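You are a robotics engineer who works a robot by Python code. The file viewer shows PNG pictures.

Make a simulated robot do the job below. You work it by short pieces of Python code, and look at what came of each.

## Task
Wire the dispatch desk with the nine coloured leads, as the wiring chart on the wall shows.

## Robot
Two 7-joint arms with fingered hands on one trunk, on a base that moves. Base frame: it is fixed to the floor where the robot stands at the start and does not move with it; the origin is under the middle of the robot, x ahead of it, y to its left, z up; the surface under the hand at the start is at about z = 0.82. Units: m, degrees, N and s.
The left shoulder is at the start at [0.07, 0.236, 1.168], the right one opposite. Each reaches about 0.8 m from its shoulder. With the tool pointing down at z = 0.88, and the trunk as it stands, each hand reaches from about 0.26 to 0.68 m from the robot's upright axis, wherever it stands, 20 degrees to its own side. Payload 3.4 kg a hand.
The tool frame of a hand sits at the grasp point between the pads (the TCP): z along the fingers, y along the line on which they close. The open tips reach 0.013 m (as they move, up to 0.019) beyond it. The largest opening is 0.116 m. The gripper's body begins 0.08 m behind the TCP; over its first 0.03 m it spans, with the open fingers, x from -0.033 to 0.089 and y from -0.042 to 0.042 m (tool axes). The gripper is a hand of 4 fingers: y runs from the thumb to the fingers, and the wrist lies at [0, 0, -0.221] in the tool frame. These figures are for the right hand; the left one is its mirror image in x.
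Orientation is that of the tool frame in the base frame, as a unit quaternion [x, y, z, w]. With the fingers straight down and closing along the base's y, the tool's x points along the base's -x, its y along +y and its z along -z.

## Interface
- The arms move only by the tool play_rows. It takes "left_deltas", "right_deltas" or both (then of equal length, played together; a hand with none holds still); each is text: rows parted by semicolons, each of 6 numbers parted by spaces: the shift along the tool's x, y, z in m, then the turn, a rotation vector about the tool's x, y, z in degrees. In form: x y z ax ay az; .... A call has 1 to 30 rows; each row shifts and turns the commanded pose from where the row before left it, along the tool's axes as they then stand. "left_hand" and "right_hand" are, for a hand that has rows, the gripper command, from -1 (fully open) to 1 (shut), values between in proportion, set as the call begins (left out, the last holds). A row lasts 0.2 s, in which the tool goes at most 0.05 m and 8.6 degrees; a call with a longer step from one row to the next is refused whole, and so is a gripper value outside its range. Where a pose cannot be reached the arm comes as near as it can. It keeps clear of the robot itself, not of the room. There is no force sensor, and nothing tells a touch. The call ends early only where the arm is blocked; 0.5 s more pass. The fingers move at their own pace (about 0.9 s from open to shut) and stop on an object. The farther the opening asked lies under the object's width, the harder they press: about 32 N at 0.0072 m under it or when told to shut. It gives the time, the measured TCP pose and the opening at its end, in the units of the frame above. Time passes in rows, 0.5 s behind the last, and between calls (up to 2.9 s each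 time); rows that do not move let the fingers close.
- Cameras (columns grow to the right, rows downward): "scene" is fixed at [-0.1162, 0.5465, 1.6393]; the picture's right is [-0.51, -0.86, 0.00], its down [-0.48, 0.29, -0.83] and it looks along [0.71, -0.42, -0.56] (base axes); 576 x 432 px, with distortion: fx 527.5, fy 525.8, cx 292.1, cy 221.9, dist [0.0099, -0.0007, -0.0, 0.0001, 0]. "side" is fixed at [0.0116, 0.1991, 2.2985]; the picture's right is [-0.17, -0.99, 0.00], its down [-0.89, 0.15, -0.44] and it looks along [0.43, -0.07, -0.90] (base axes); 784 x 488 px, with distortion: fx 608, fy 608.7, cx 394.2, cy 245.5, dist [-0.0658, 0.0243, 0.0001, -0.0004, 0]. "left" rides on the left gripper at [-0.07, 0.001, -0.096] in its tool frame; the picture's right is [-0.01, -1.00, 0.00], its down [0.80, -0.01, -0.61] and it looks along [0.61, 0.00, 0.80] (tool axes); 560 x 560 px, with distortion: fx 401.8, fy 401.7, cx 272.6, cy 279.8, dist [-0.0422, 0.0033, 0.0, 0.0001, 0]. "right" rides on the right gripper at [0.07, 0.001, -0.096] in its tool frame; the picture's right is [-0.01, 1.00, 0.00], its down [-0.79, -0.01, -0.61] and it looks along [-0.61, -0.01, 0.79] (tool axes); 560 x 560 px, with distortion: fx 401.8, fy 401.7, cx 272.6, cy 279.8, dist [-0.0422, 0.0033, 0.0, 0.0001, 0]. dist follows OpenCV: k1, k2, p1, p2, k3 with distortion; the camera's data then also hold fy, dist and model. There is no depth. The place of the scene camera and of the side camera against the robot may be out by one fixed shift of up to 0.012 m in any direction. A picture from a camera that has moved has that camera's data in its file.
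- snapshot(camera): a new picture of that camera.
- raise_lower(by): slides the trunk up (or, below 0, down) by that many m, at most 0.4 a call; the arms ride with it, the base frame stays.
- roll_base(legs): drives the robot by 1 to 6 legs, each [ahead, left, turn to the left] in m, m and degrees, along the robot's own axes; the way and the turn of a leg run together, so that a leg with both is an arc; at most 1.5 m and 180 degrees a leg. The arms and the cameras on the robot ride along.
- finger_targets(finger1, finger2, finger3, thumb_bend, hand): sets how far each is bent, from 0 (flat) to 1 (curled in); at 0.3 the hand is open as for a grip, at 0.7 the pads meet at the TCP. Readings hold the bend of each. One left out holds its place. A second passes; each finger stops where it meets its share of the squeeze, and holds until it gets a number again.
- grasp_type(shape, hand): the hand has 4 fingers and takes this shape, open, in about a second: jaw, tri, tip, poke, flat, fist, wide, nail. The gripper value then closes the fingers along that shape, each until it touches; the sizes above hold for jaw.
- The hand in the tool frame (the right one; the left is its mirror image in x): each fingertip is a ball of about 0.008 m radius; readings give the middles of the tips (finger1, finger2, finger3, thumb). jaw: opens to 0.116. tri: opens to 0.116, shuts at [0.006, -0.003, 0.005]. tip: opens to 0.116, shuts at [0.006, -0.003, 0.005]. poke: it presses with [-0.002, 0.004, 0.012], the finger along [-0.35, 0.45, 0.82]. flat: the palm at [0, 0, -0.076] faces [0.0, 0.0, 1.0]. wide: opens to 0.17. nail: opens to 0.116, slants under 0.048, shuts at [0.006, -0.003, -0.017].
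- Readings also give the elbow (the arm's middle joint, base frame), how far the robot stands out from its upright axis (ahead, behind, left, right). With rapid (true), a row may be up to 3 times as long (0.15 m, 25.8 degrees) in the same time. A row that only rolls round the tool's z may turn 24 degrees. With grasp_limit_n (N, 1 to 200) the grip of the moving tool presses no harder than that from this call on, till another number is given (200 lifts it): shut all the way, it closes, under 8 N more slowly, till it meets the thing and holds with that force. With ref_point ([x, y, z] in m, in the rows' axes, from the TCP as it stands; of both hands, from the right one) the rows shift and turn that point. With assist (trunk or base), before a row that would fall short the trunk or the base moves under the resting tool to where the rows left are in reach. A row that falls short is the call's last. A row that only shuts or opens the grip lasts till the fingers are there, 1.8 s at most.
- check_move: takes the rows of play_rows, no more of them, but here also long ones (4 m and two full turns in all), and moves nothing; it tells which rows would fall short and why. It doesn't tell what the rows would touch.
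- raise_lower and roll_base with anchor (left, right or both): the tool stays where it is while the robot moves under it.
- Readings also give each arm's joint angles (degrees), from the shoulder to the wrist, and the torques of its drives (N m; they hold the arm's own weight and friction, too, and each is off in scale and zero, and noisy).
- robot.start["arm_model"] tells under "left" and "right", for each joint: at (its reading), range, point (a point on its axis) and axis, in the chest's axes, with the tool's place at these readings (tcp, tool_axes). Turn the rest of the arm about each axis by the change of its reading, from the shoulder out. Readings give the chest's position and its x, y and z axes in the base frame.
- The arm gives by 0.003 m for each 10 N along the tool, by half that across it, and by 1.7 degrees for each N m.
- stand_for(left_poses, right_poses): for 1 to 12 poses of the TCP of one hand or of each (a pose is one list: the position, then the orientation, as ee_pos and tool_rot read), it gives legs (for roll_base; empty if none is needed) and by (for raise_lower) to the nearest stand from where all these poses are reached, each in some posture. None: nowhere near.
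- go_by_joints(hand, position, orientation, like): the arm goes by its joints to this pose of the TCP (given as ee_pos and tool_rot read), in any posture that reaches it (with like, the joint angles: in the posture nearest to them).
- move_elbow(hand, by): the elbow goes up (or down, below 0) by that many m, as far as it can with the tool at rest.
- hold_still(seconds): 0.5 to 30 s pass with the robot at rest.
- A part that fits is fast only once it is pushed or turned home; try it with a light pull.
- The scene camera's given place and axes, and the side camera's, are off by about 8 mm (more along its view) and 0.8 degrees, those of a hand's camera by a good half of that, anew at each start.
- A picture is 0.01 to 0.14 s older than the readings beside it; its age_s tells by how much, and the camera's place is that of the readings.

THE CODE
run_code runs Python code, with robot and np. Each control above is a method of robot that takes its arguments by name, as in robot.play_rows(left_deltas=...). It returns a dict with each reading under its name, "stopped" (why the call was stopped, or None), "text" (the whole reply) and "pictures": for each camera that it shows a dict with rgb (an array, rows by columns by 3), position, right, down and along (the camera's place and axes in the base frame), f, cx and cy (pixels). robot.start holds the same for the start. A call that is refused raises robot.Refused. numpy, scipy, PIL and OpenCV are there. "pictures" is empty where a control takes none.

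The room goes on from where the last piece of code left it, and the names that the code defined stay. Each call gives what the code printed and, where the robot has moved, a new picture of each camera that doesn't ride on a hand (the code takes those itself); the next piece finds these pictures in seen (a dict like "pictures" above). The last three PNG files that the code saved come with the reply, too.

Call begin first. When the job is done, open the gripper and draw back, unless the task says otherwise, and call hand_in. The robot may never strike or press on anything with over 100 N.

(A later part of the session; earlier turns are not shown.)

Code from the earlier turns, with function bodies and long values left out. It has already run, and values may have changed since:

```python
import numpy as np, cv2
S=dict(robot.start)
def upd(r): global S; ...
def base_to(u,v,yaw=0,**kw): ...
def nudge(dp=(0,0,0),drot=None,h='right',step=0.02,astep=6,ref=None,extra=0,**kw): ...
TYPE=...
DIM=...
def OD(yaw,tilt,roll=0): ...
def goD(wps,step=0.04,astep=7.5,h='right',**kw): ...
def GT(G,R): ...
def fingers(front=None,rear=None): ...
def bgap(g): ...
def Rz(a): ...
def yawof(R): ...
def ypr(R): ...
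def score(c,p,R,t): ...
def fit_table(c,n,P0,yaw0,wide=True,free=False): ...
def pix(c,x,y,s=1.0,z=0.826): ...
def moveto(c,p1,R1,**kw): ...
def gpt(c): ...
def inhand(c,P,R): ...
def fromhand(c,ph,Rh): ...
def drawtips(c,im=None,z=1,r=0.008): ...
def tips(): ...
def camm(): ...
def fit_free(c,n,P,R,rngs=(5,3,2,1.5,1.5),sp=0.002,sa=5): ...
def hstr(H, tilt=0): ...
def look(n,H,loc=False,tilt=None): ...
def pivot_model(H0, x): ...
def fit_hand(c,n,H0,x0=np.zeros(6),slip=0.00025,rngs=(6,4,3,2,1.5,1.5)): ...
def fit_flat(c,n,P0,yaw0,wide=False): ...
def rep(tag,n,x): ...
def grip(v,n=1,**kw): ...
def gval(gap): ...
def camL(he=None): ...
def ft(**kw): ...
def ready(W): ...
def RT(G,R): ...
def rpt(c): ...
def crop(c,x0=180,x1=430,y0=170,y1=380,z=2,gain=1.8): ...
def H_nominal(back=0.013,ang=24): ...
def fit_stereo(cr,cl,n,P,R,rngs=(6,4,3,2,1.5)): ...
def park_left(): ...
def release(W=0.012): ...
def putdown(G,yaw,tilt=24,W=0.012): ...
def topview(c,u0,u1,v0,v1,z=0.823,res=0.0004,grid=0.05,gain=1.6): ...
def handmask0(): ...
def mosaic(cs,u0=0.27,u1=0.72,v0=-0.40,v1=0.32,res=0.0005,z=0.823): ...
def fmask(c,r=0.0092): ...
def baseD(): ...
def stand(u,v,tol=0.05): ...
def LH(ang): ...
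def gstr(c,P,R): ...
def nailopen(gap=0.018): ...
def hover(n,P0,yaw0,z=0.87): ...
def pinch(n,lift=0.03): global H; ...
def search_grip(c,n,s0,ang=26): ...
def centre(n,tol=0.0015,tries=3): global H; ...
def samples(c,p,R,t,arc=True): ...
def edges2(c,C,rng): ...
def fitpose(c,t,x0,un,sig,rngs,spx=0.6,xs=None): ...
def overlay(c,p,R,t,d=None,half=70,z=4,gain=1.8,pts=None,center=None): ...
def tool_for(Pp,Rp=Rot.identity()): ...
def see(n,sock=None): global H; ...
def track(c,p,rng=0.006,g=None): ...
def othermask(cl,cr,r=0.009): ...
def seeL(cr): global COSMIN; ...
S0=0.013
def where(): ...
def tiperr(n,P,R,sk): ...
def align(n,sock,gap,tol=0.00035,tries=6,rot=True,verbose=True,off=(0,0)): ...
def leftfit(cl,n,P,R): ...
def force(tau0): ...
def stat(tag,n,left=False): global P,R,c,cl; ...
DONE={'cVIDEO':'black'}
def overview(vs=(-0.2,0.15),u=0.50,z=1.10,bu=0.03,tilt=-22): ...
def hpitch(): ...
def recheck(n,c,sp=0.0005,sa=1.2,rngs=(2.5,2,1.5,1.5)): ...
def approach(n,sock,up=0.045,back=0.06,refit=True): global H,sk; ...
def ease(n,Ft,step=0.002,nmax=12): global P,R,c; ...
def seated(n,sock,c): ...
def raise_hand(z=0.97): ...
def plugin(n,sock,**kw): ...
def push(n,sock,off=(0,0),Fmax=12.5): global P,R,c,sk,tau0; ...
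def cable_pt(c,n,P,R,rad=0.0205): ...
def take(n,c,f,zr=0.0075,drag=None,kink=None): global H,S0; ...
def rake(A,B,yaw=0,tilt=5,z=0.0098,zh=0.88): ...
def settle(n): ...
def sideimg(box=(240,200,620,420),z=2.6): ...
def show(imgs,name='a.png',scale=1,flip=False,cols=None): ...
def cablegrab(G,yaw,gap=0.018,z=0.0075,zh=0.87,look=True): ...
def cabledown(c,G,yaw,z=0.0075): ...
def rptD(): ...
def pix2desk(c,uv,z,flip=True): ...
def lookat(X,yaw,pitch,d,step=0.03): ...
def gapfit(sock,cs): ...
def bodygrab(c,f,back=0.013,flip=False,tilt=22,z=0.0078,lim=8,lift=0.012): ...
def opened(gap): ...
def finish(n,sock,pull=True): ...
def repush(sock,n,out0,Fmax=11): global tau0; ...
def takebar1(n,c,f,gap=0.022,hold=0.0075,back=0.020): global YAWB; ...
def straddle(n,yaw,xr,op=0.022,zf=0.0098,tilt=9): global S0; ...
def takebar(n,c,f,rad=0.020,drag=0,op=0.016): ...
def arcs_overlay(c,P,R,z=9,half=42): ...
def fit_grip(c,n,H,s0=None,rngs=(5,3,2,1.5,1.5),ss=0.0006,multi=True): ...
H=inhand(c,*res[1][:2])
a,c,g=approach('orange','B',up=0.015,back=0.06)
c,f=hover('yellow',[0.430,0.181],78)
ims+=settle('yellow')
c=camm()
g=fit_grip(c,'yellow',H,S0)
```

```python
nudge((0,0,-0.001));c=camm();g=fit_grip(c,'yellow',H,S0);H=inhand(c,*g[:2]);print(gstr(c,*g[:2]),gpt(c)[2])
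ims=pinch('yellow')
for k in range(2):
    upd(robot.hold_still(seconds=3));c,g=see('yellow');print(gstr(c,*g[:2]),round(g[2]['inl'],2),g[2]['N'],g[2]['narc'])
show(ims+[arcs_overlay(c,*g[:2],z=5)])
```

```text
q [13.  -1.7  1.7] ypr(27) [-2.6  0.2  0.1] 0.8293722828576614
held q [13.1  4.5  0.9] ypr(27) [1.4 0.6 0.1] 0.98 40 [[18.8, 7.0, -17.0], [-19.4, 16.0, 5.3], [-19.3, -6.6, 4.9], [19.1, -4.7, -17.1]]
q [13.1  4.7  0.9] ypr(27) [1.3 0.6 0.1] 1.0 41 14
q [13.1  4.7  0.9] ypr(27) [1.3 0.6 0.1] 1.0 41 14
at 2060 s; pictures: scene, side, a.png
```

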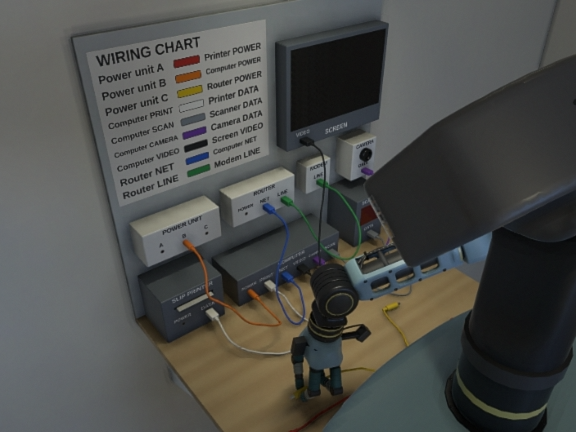

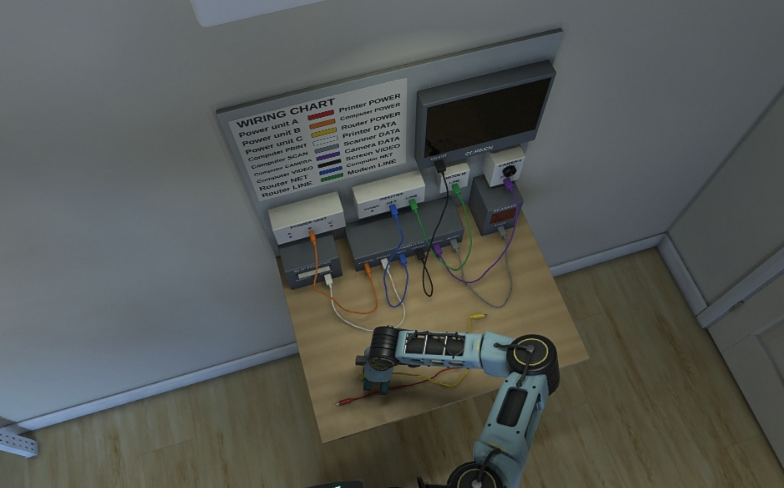

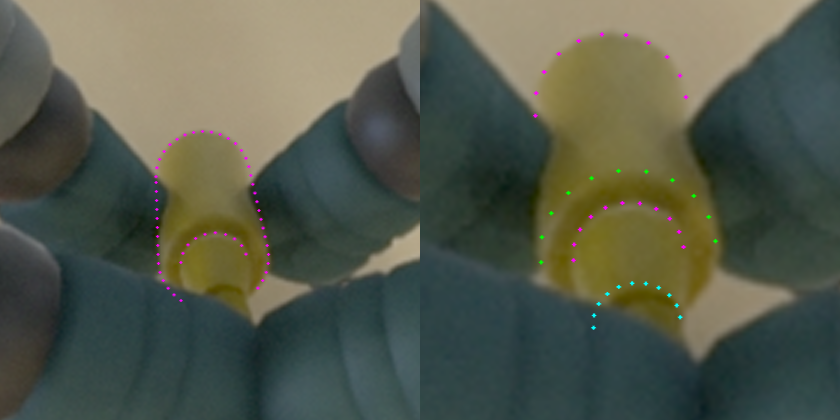

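```python
box=(280,220,540,420)
goD([GT([0.45,0.19,0.96],OD(80,16))],step=0.014,astep=5)
base_to(0.02,0.42,anchor='right')
goD([GT([0.475,0.25,1.0],OD(80,16))],step=0.01,astep=5)
i0=sideimg(box,3)
goD([GT([0.48,0.295,1.0],OD(80,16))],step=0.008,astep=5)
i1=sideimg(box,3);print(S['right_joint angles'])
show([i0,i1])
```

```text
[84.0, 52.9, -89.9, 109.7, 91.4, -72.3, -114.7]
at 2069 s; pictures: scene, side, a.png
```

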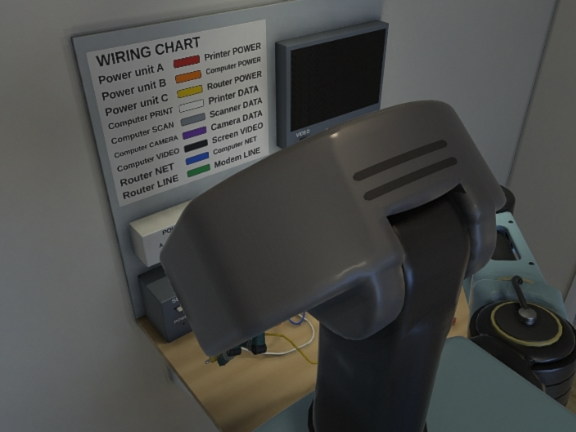

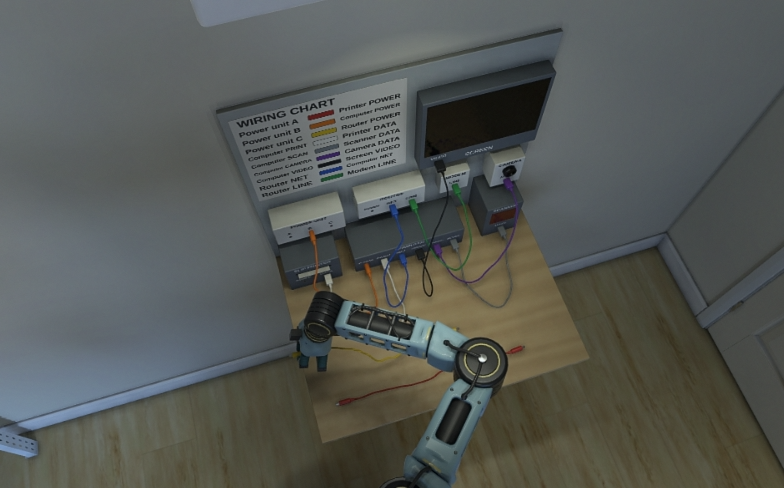

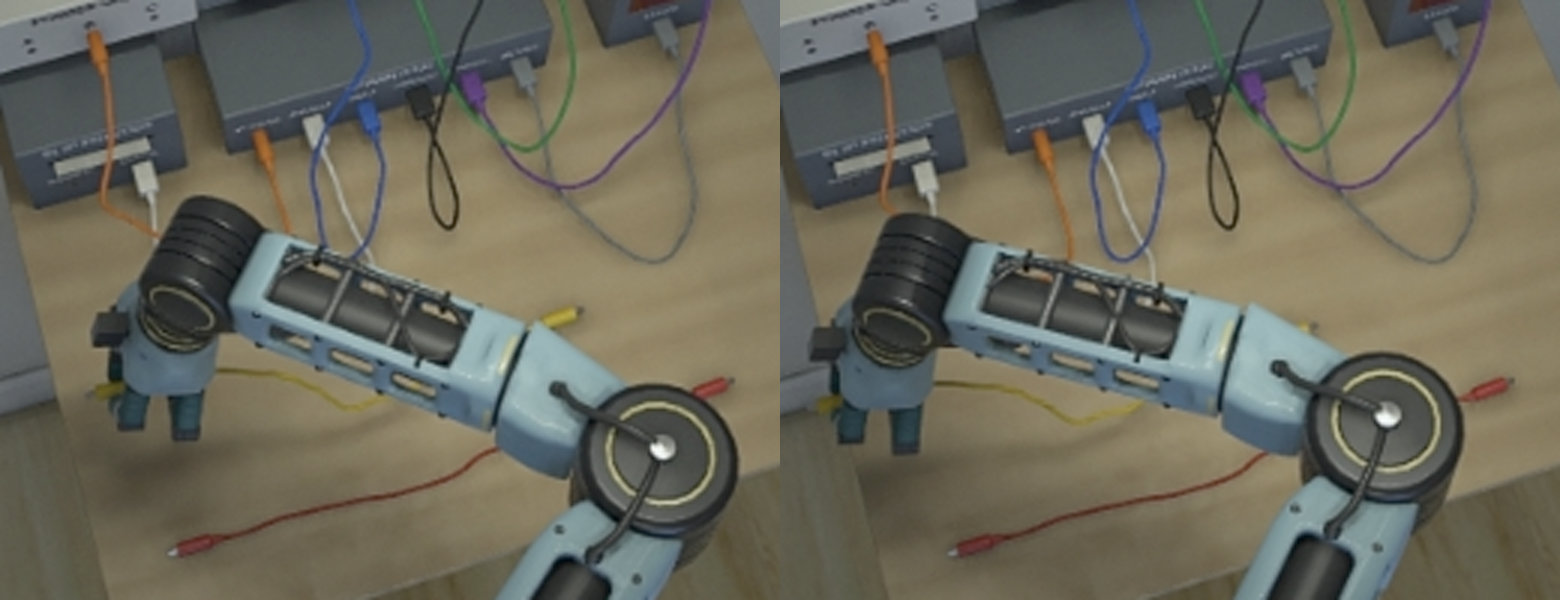

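```python
goD([GT([0.55,0.225,1.07],OD(55,20))],step=0.014,astep=5)
base_to(0.10,0.30,anchor='right')
goD([GT([0.63,0.11,1.10],OD(20,26))],step=0.014,astep=5)
base_to(0.18,0.22,anchor='right')
a,c,g=approach('yellow','rPOWER',up=0.02,back=0.07);show(a+[arcs_overlay(c,*g[:2],z=5),sideimg(box,3)])
```

```text
high q [13.1  4.7  0.9] ypr(27) [1.3 0.6 0.1] -> q [13.1  5.1  1. ] ypr(27) [1.8 1.1 0.1] 0.98 46 16 q [83.4, 56.4, -88.9, 124.2, 58.4, -78.9, -18.5]
align 1 n 7 gap 21.0 tip err [-0.29 -0.55] ang [ 0.  -0.1  0.1]
near dtip [-0.01  0.05  0.21] q [13.1  5.1  1. ] ypr(27) [1.9 0.7 0.1] 1.0 45 16
at 2085 s; pictures: scene, side, a.png
```

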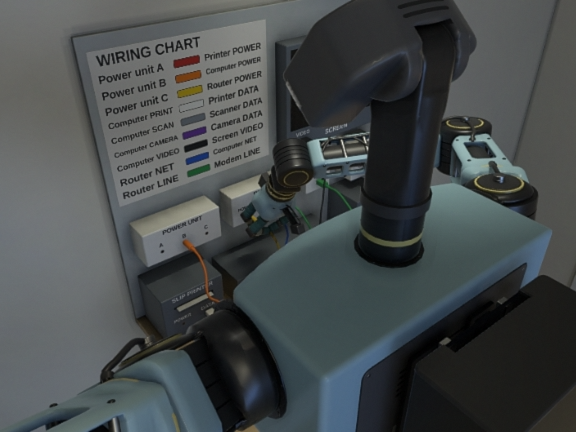

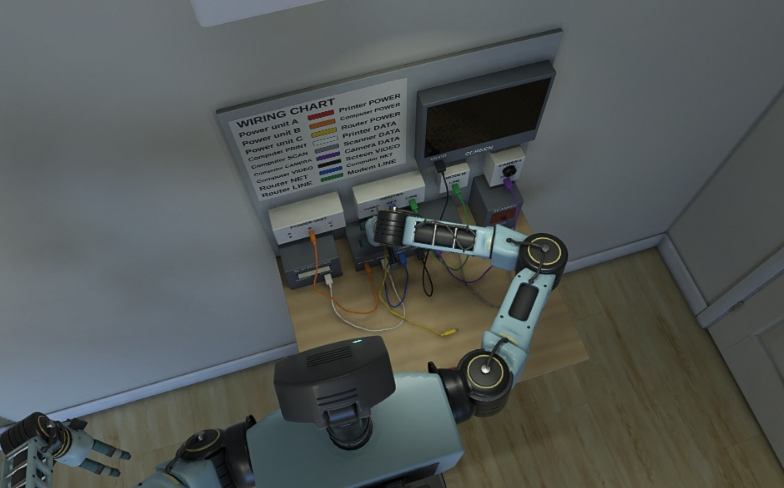

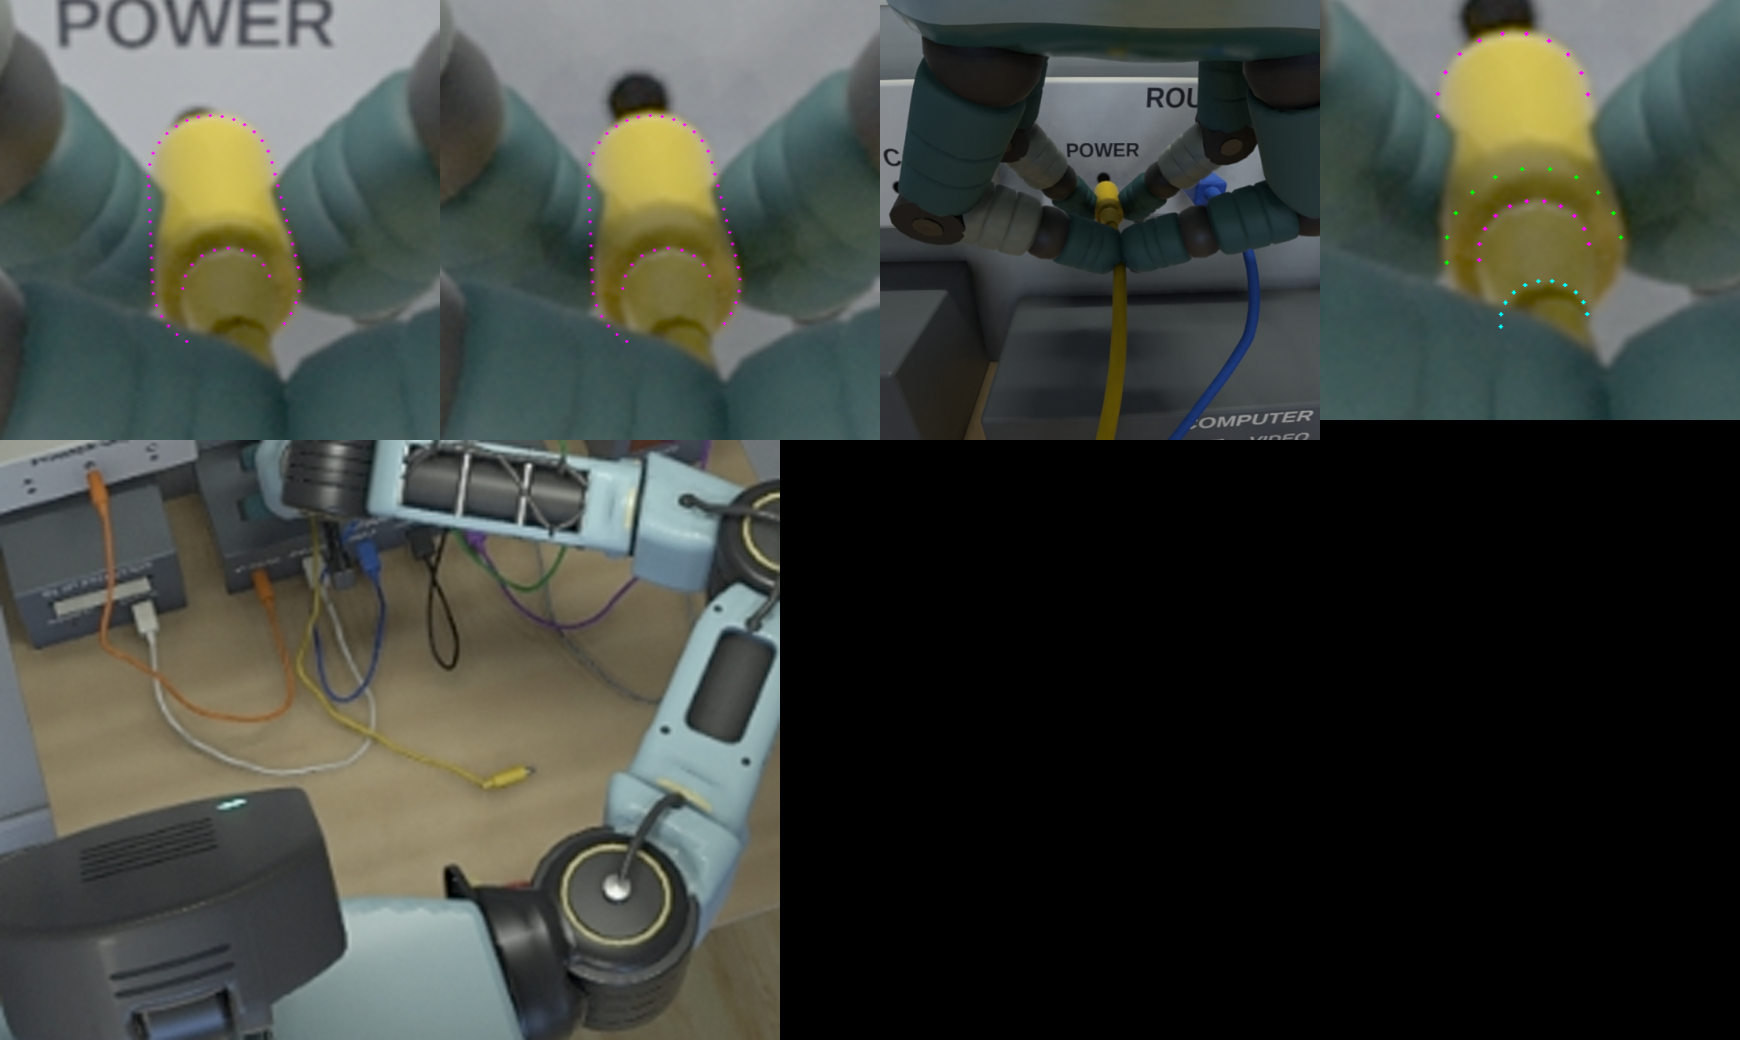

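```python
ims=plugin('yellow','rPOWER');print(DONE)
if DONE.get('rPOWER'):
    nudge((-0.07,0,0.04));goD([RT([0.54,0.02,1.10],OD(0,10))])
    OV=overview(vs=(0.0,),u=0.48,z=1.10,bu=0.03)
    ims.append(mosaic(OV,0.34,0.70,-0.25,0.27,res=0.0005))
show(ims)
```

```text
align 1 n 6 gap 15.3 tip err [ 0.14 -0.09] ang [ 0.  -0.2  0.2]
11.1(-0.0,-0.3)F2 10.0(-0.2,0.3)F2 8.9(-0.2,0.1)F4 8.0(-0.0,-0.0)F4 7.2(-0.1,-0.2)F8 6.5(0.2,-0.0)F8 5.8(0.2,0.3)F9 2.1(0.1,0.4)F8 SNAP 1.5(-0.1,0.9)F9 OK
1.7/F5 2.0/F3 2.3/F-1 2.8/F-5
pull gave mm 1.4
2.8/F-3 2.2/F2
rPOWER yellow out by mm -0.74 inl 0.44 40 labels 6
{'cVIDEO': 'black', 'cNET': 'blue', 'scanner': 'grey', 'cSCAN': 'grey', 'cCAMERA': 'purple', 'camera': 'purple', 'rNET': 'blue', 'rLINE': 'green', 'modem': 'green', 'video': 'black', 'cPRINT': 'white', 'pDATA': 'white', 'cPOWER': 'orange', 'B': 'orange', 'rPOWER': 'yellow'}
at 2108 s; pictures: scene, side, a.png
```

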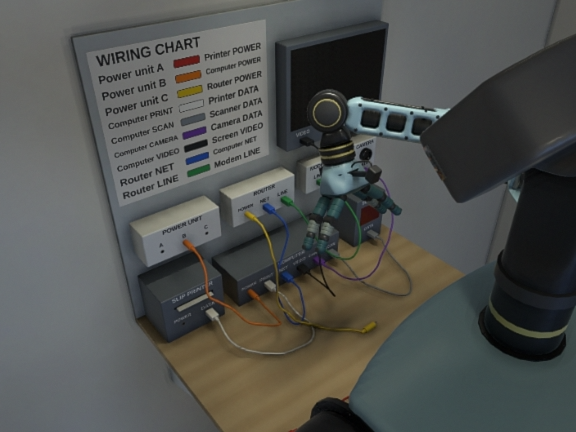

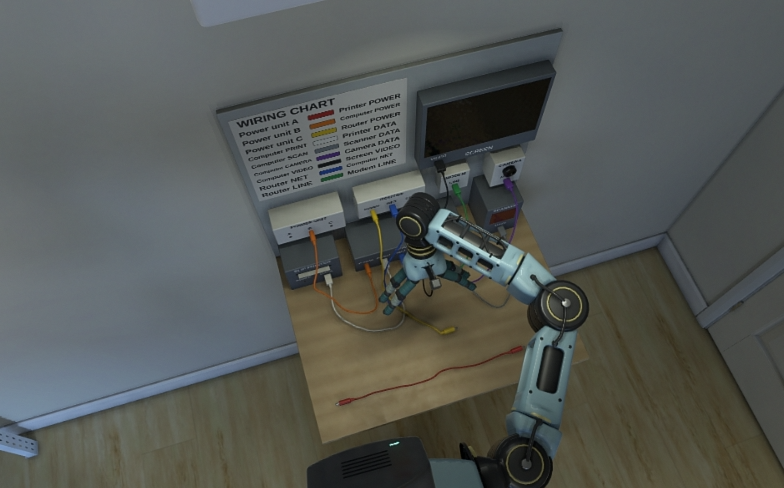

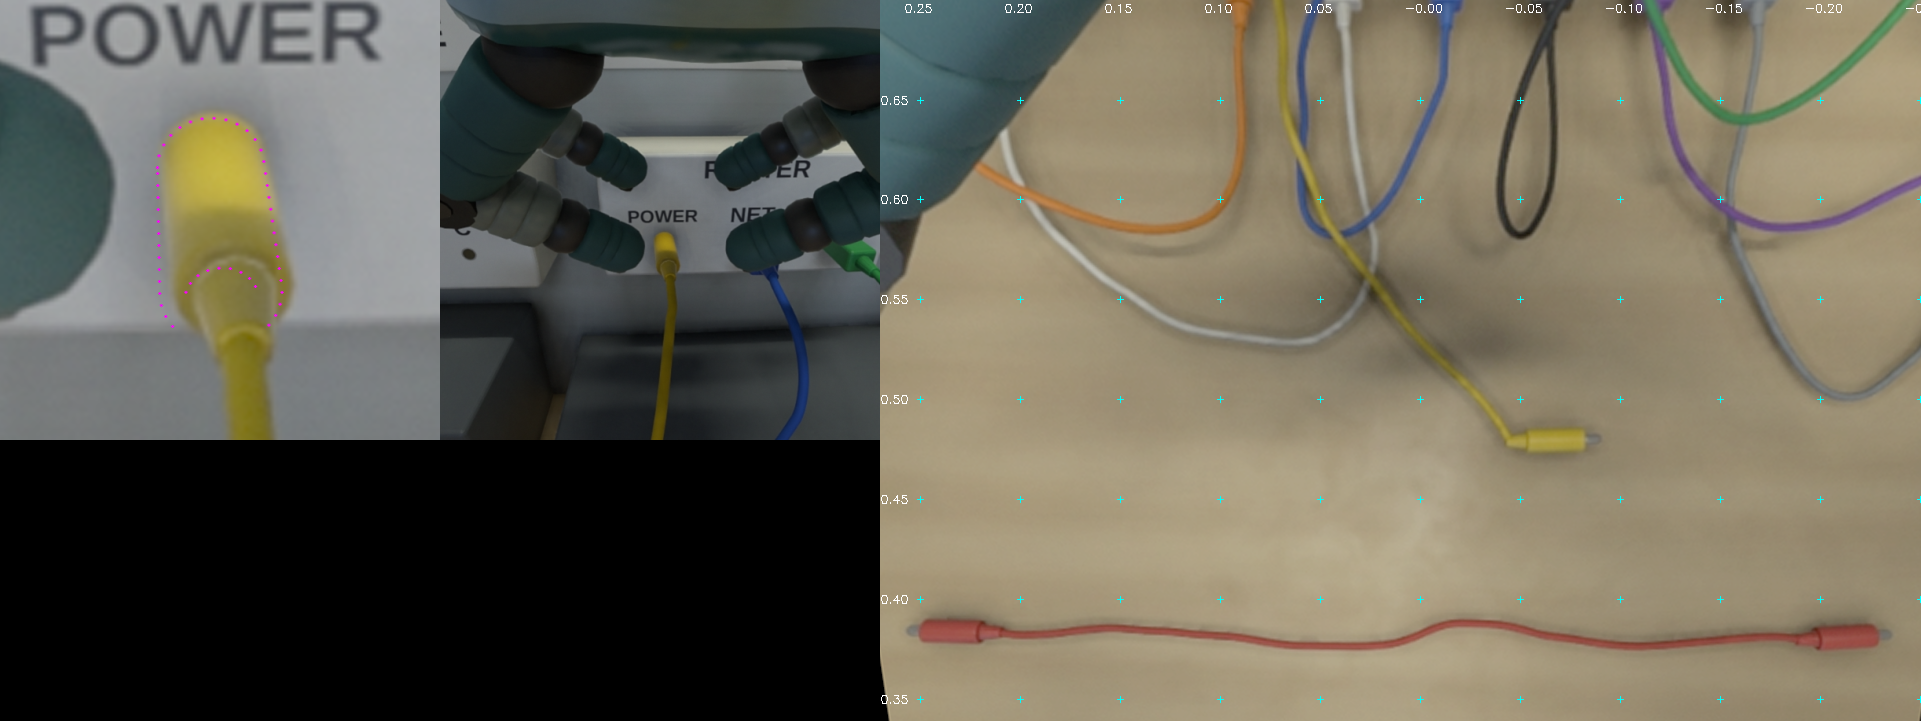

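```python
import inspect
print(TYPE,DIM)
show([mosaic(OV,0.27,0.76,-0.40,0.32,0.0005)])
```

```text
{'purple': 'usb', 'white': 'usb', 'grey': 'usb', 'black': 'hdmi', 'blue': 'rj', 'green': 'rj', 'red': 'bar', 'orange': 'bar', 'yellow': 'bar'} {'usb': array([27.8 , 17.05,  9.6 ,  1.85,  9.1 , 12.1 ,  4.3 ,  1.55]), 'hdmi': array([27.8 , 20.85, 10.8 ,  2.  ,  9.1 , 14.  ,  4.3 ,  1.5 ]), 'rj': array([27.8 , 14.95, 12.7 ,  1.95, 12.  , 11.6 ,  8.1 ,  1.5 ]), 'bar': array([28.  , 11.9 , 11.9 ,  1.06,  8.9 ,  5.45,  5.45,  1.2 ])}
at 2108 s; pictures: a.png
```

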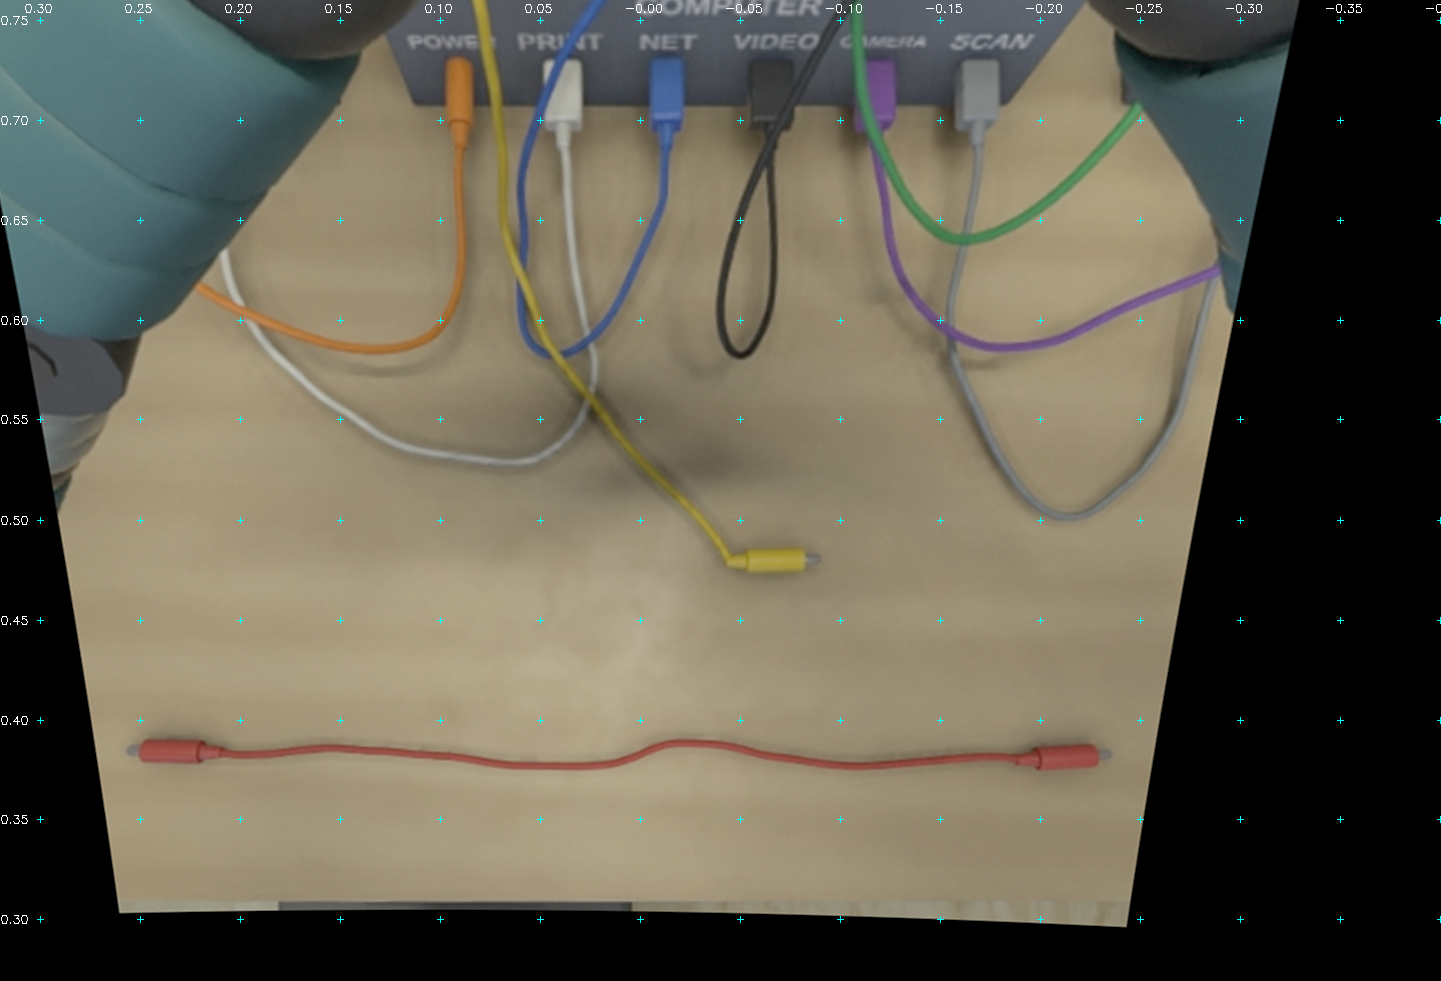

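```python
n='yellow'
base_to(0.05,0.08)
goD([(np.array([0.47,-0.03,1.02]),OD(45,12))])
c=cablegrab([0.4795,-0.048],91,gap=0.015)
f=fit_flat(c,n,[0.480,-0.082],-89,wide=True)
print(f[0],yawof(f[1]),f[2]['inl'],S['right_joint angles'],baseD())
show([overlay(c,f[0],f[1],'bar',half=70,z=3),c['rgb'][::-1,::-1]])
```

```text
[ 0.4793 -0.0808  0.8259] -88.54630474768692 0.9308176100628931 [68.8, 46.3, -97.6, 101.7, 84.3, -53.2, -128.9] [0.0489 0.0821]
at 2118 s; pictures: scene, side, a.png
```

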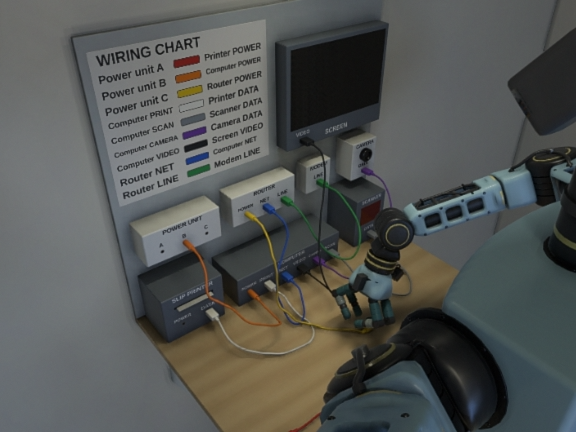

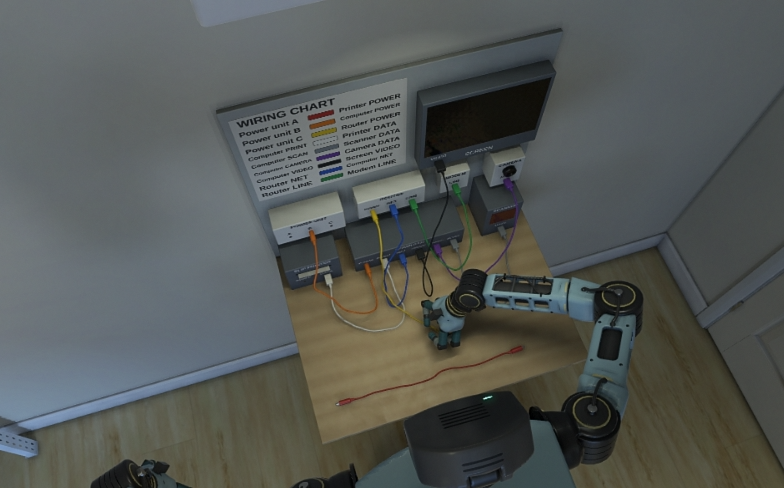

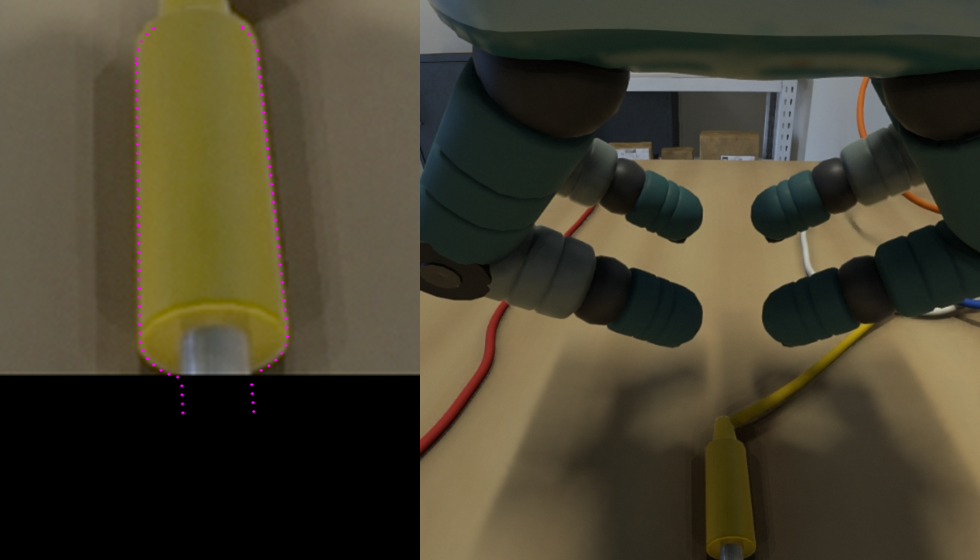

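```python
c0,c1=bodygrab(c,f,back=0.033,flip=True,lim=15)
show([c0,c1],flip=True)
```

```text
[[19.0, 7.0, -19.2], [-19.3, 5.7, -16.4], [-18.8, -6.9, -15.8], [18.4, -7.5, -18.5]]
at 2122 s; pictures: scene, side, a.png
```

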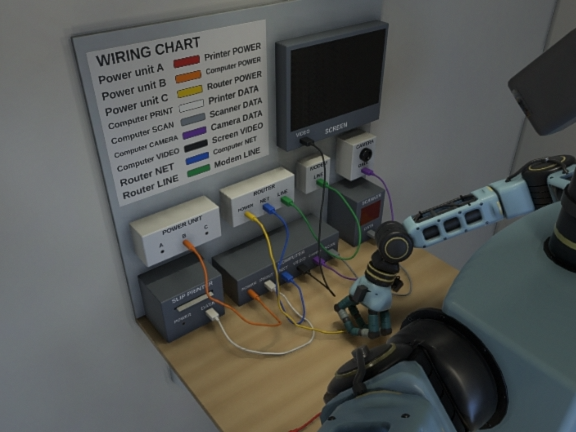

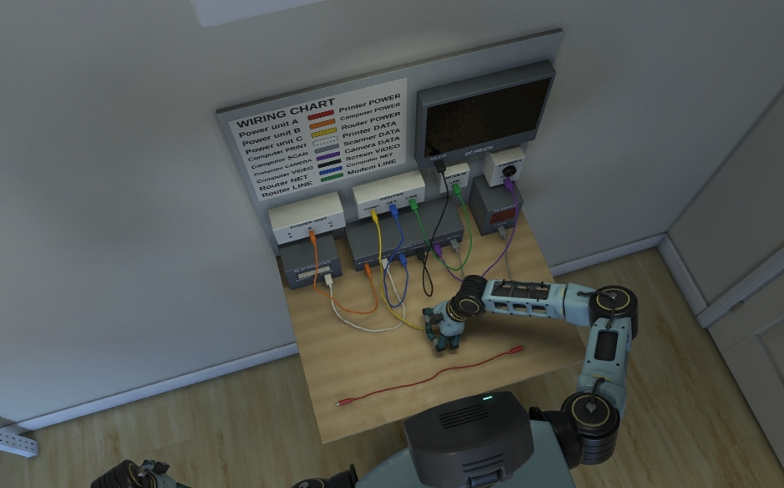

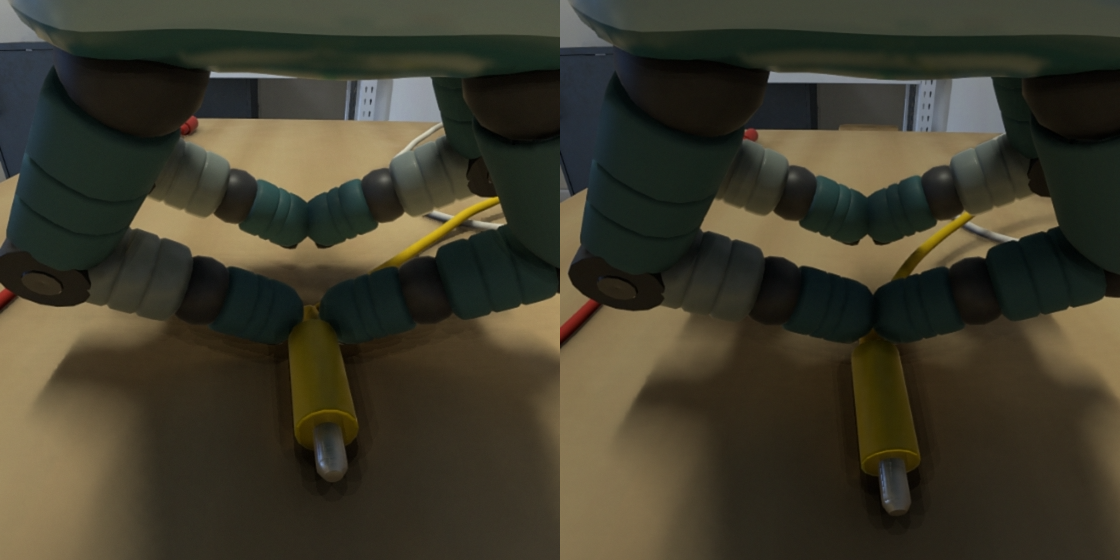

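```python
c=camm()
print(tips(),rptD(),rpt(c))
show([crop(c,220,400,240,420),sideimg((400,480,290,370),7)])
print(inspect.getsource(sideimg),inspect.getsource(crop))
```

```text
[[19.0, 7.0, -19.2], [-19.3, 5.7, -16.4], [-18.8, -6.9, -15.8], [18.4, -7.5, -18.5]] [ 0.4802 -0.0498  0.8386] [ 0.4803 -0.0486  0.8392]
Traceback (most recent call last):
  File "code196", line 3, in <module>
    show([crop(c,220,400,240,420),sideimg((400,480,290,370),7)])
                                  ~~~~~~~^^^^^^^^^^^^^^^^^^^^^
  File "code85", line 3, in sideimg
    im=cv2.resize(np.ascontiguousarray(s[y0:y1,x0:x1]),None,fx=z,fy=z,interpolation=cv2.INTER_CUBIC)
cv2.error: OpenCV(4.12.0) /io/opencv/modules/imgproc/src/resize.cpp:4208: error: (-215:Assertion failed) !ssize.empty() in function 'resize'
at 2122 s; pictures: none, as the robot has not moved
```

```python
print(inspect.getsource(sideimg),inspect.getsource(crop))
show([cv2.resize(np.ascontiguousarray(c['rgb'][::-1,::-1][200:540,200:440]),None,fx=2.5,fy=2.5,interpolation=cv2.INTER_CUBIC),sideimg((380,280,480,370),7)])
```

```text
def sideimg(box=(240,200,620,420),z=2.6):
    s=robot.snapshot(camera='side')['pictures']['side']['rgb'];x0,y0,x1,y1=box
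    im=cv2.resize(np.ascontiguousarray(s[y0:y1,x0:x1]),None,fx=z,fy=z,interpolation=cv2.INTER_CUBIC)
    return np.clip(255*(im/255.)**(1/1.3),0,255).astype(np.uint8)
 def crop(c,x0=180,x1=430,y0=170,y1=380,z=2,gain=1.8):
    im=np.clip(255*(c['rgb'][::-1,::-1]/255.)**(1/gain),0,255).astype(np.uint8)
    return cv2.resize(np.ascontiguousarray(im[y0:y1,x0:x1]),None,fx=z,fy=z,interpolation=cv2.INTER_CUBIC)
at 2122 s; pictures: a.png
```

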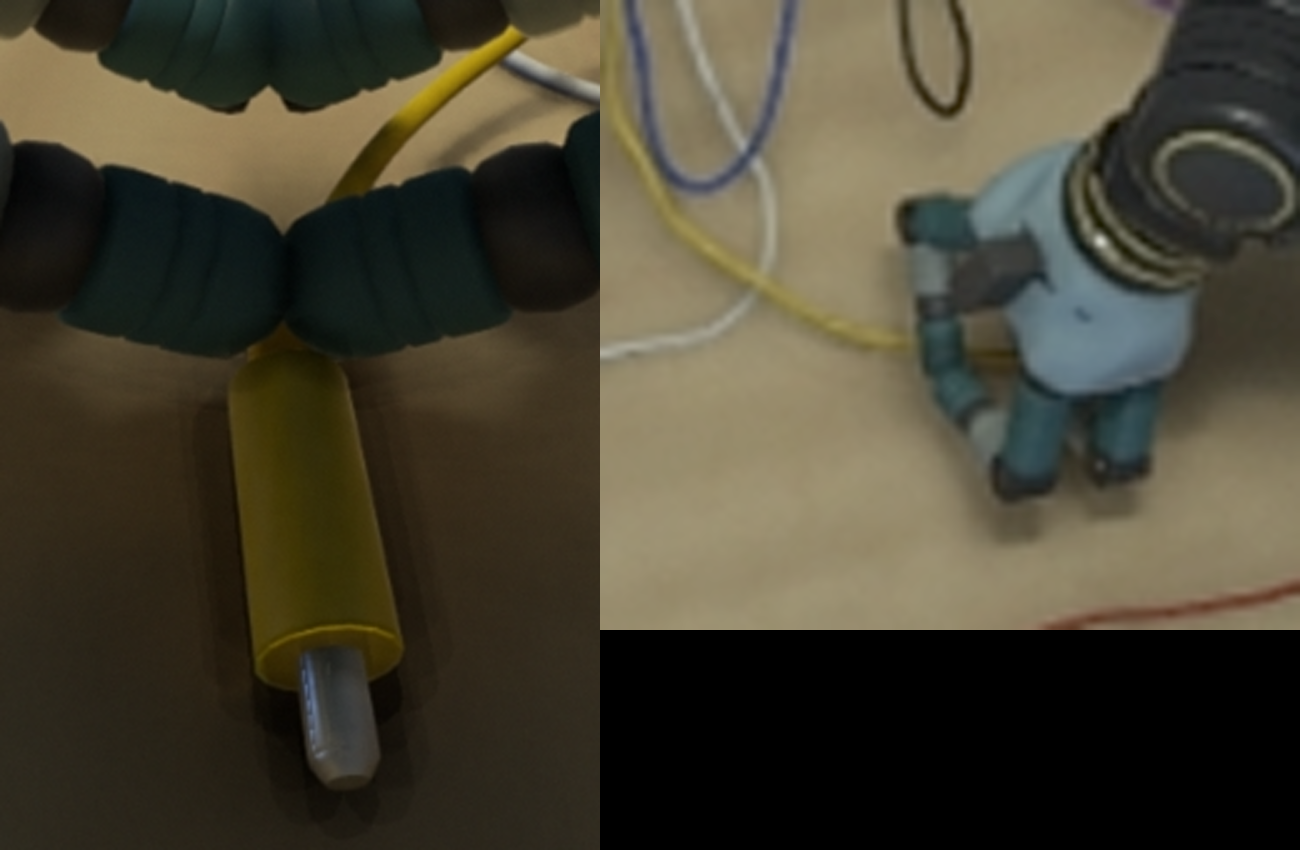

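```python
grip(1,n=1,grasp_limit_n=200)
goD([RT([0.48,-0.049,0.853],OD(91,22)),RT([0.457,0.0,0.855],OD(50,22)),RT([0.448,0.035,0.855],OD(15,22))],step=0.012,astep=5)
c1=camm();print(tips(),S['right_joint angles'])
base_to(0.03,0.27,anchor='right')
c2=camm();print(tips(),S['right_joint angles'],rptD())
show([c1,c2],flip=True)
```

```text
[[18.6, 6.5, -19.8], [-19.3, 5.7, -16.4], [-18.8, -5.1, -17.2], [18.4, -7.5, -18.5]] [54.5, 30.9, -91.3, 109.4, 33.9, -74.0, -19.8]
[[18.6, 6.5, -19.8], [-19.3, 5.7, -16.4], [-18.8, -5.1, -17.2], [19.5, -5.7, -18.9]] [56.6, 64.0, -91.3, 116.2, 43.9, -53.9, -39.3] [0.4496 0.0345 0.8575]
at 2131 s; pictures: scene, side, a.png
```

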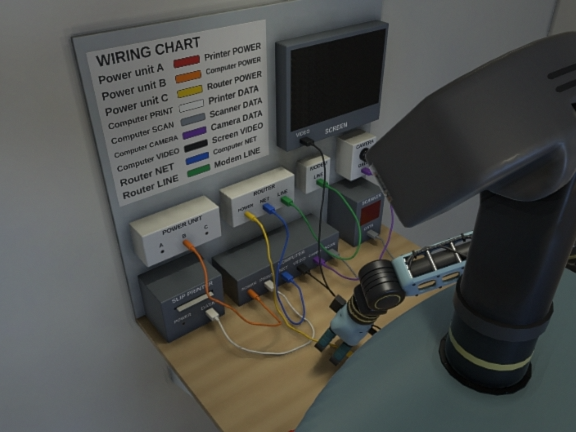

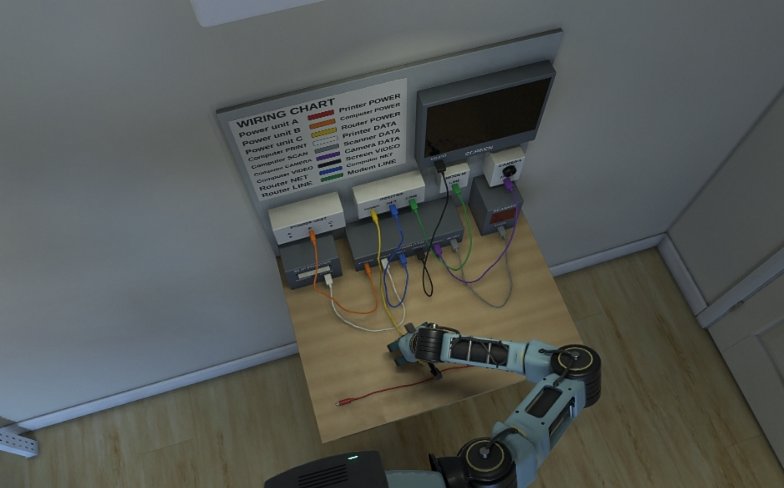

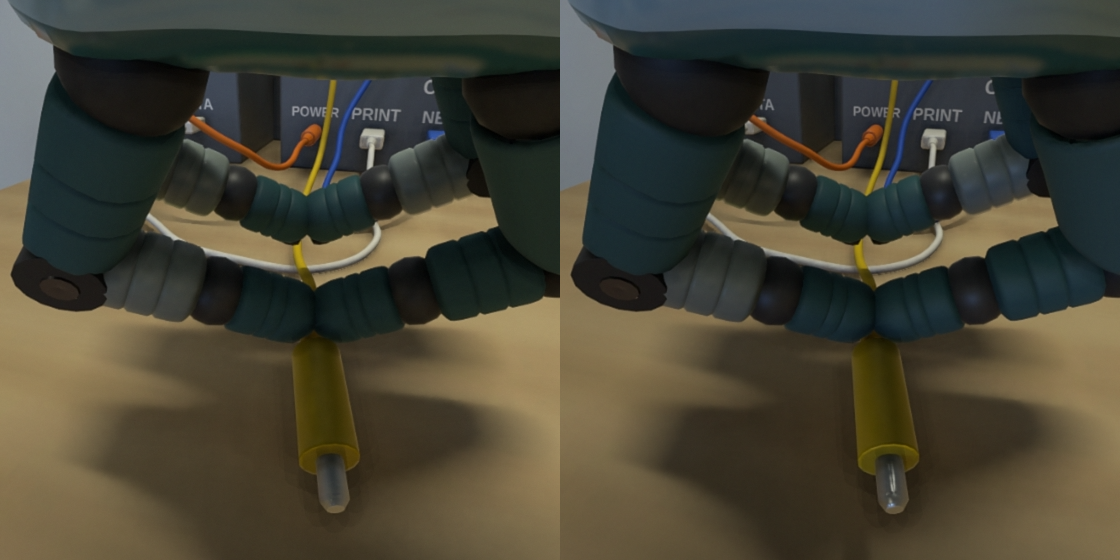

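```python
goD([RT([0.45,0.07,0.855],OD(-15,22)),RT([0.462,0.11,0.855],OD(-45,22))],step=0.012,astep=5)
base_to(0.05,0.38,anchor='right')
goD([RT([0.49,0.165,0.853],OD(-80,22)),RT([0.494,0.165,0.842],OD(-82,22))],step=0.012,astep=5)
c1=camm();print(tips(),S['right_joint angles'])
show([c1['rgb'][::-1,::-1],sideimg((280,250,460,400),4)])
```

```text
[[18.6, 6.5, -19.8], [-19.3, 5.7, -16.4], [-18.8, -5.1, -17.2], [19.5, -5.7, -18.9]] [46.6, 37.9, -73.3, 94.8, 40.6, -97.5, 46.0]
at 2139 s; pictures: scene, side, a.png
```

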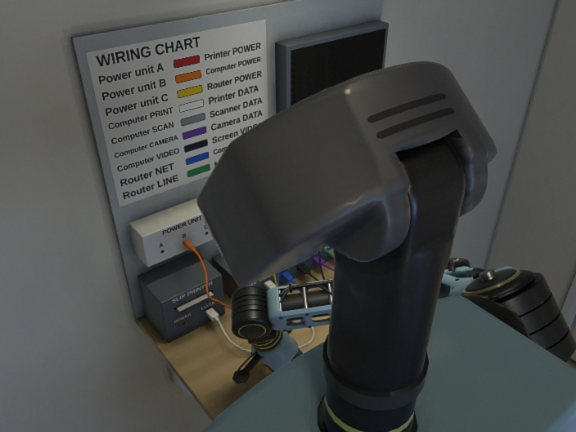

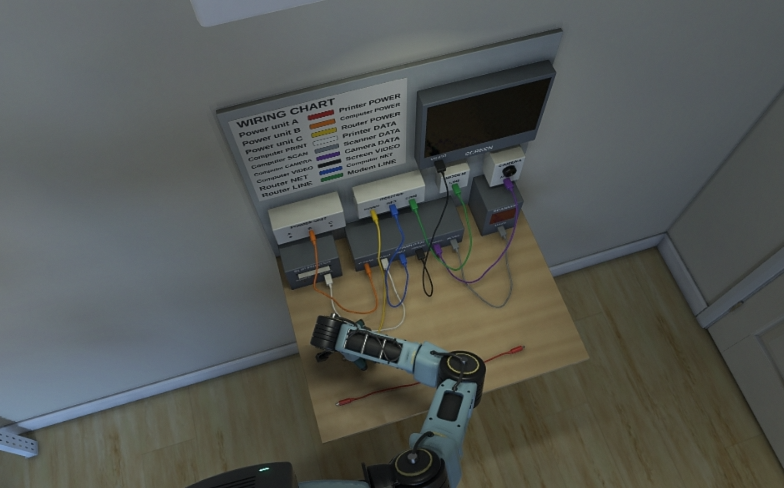

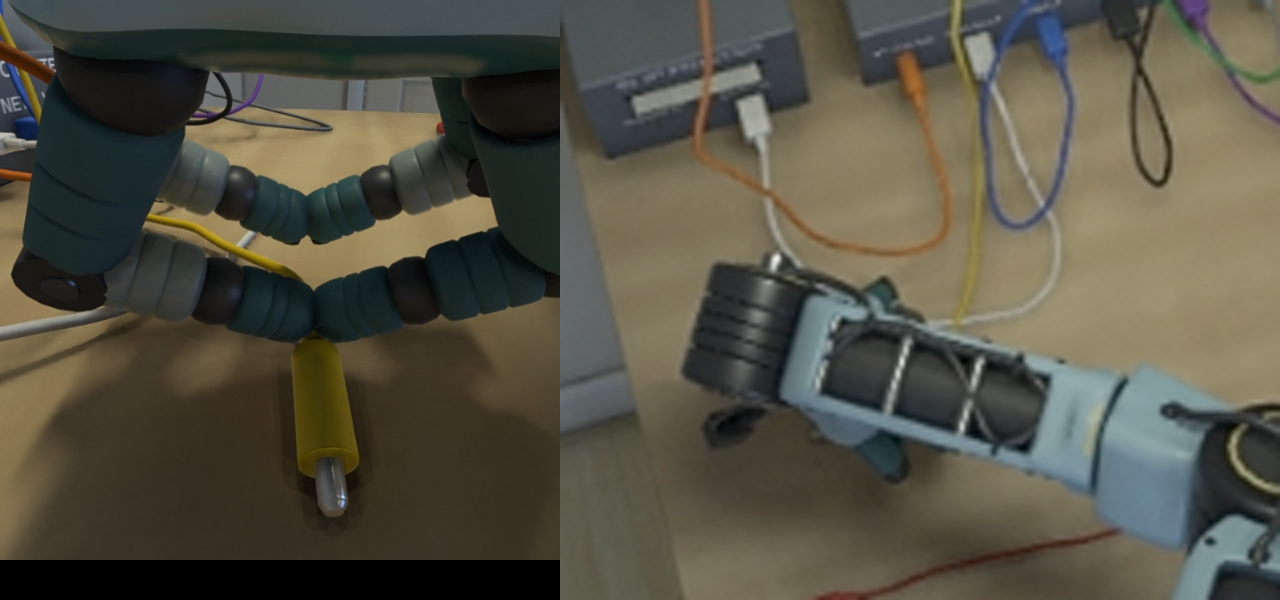

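```python
goD([RT([0.494,0.158,0.833],OD(-82,22)),RT([0.494,0.152,0.8295],OD(-82,22))],step=0.006,astep=5)
opened(0.017);c1=camm()
nudge((0,0,0.04),step=0.01);c2=camm()
f=fit_flat(c2,n,[0.49,0.185],100,wide=True);print(f[0],yawof(f[1]),f[2]['inl'])
show([c1['rgb'][::-1,::-1],c2['rgb'][::-1,::-1]])
```

```text
[0.4889 0.1819 0.8259] 100.10052824373616 0.6041666666666666
at 2144 s; pictures: scene, side, a.png
```

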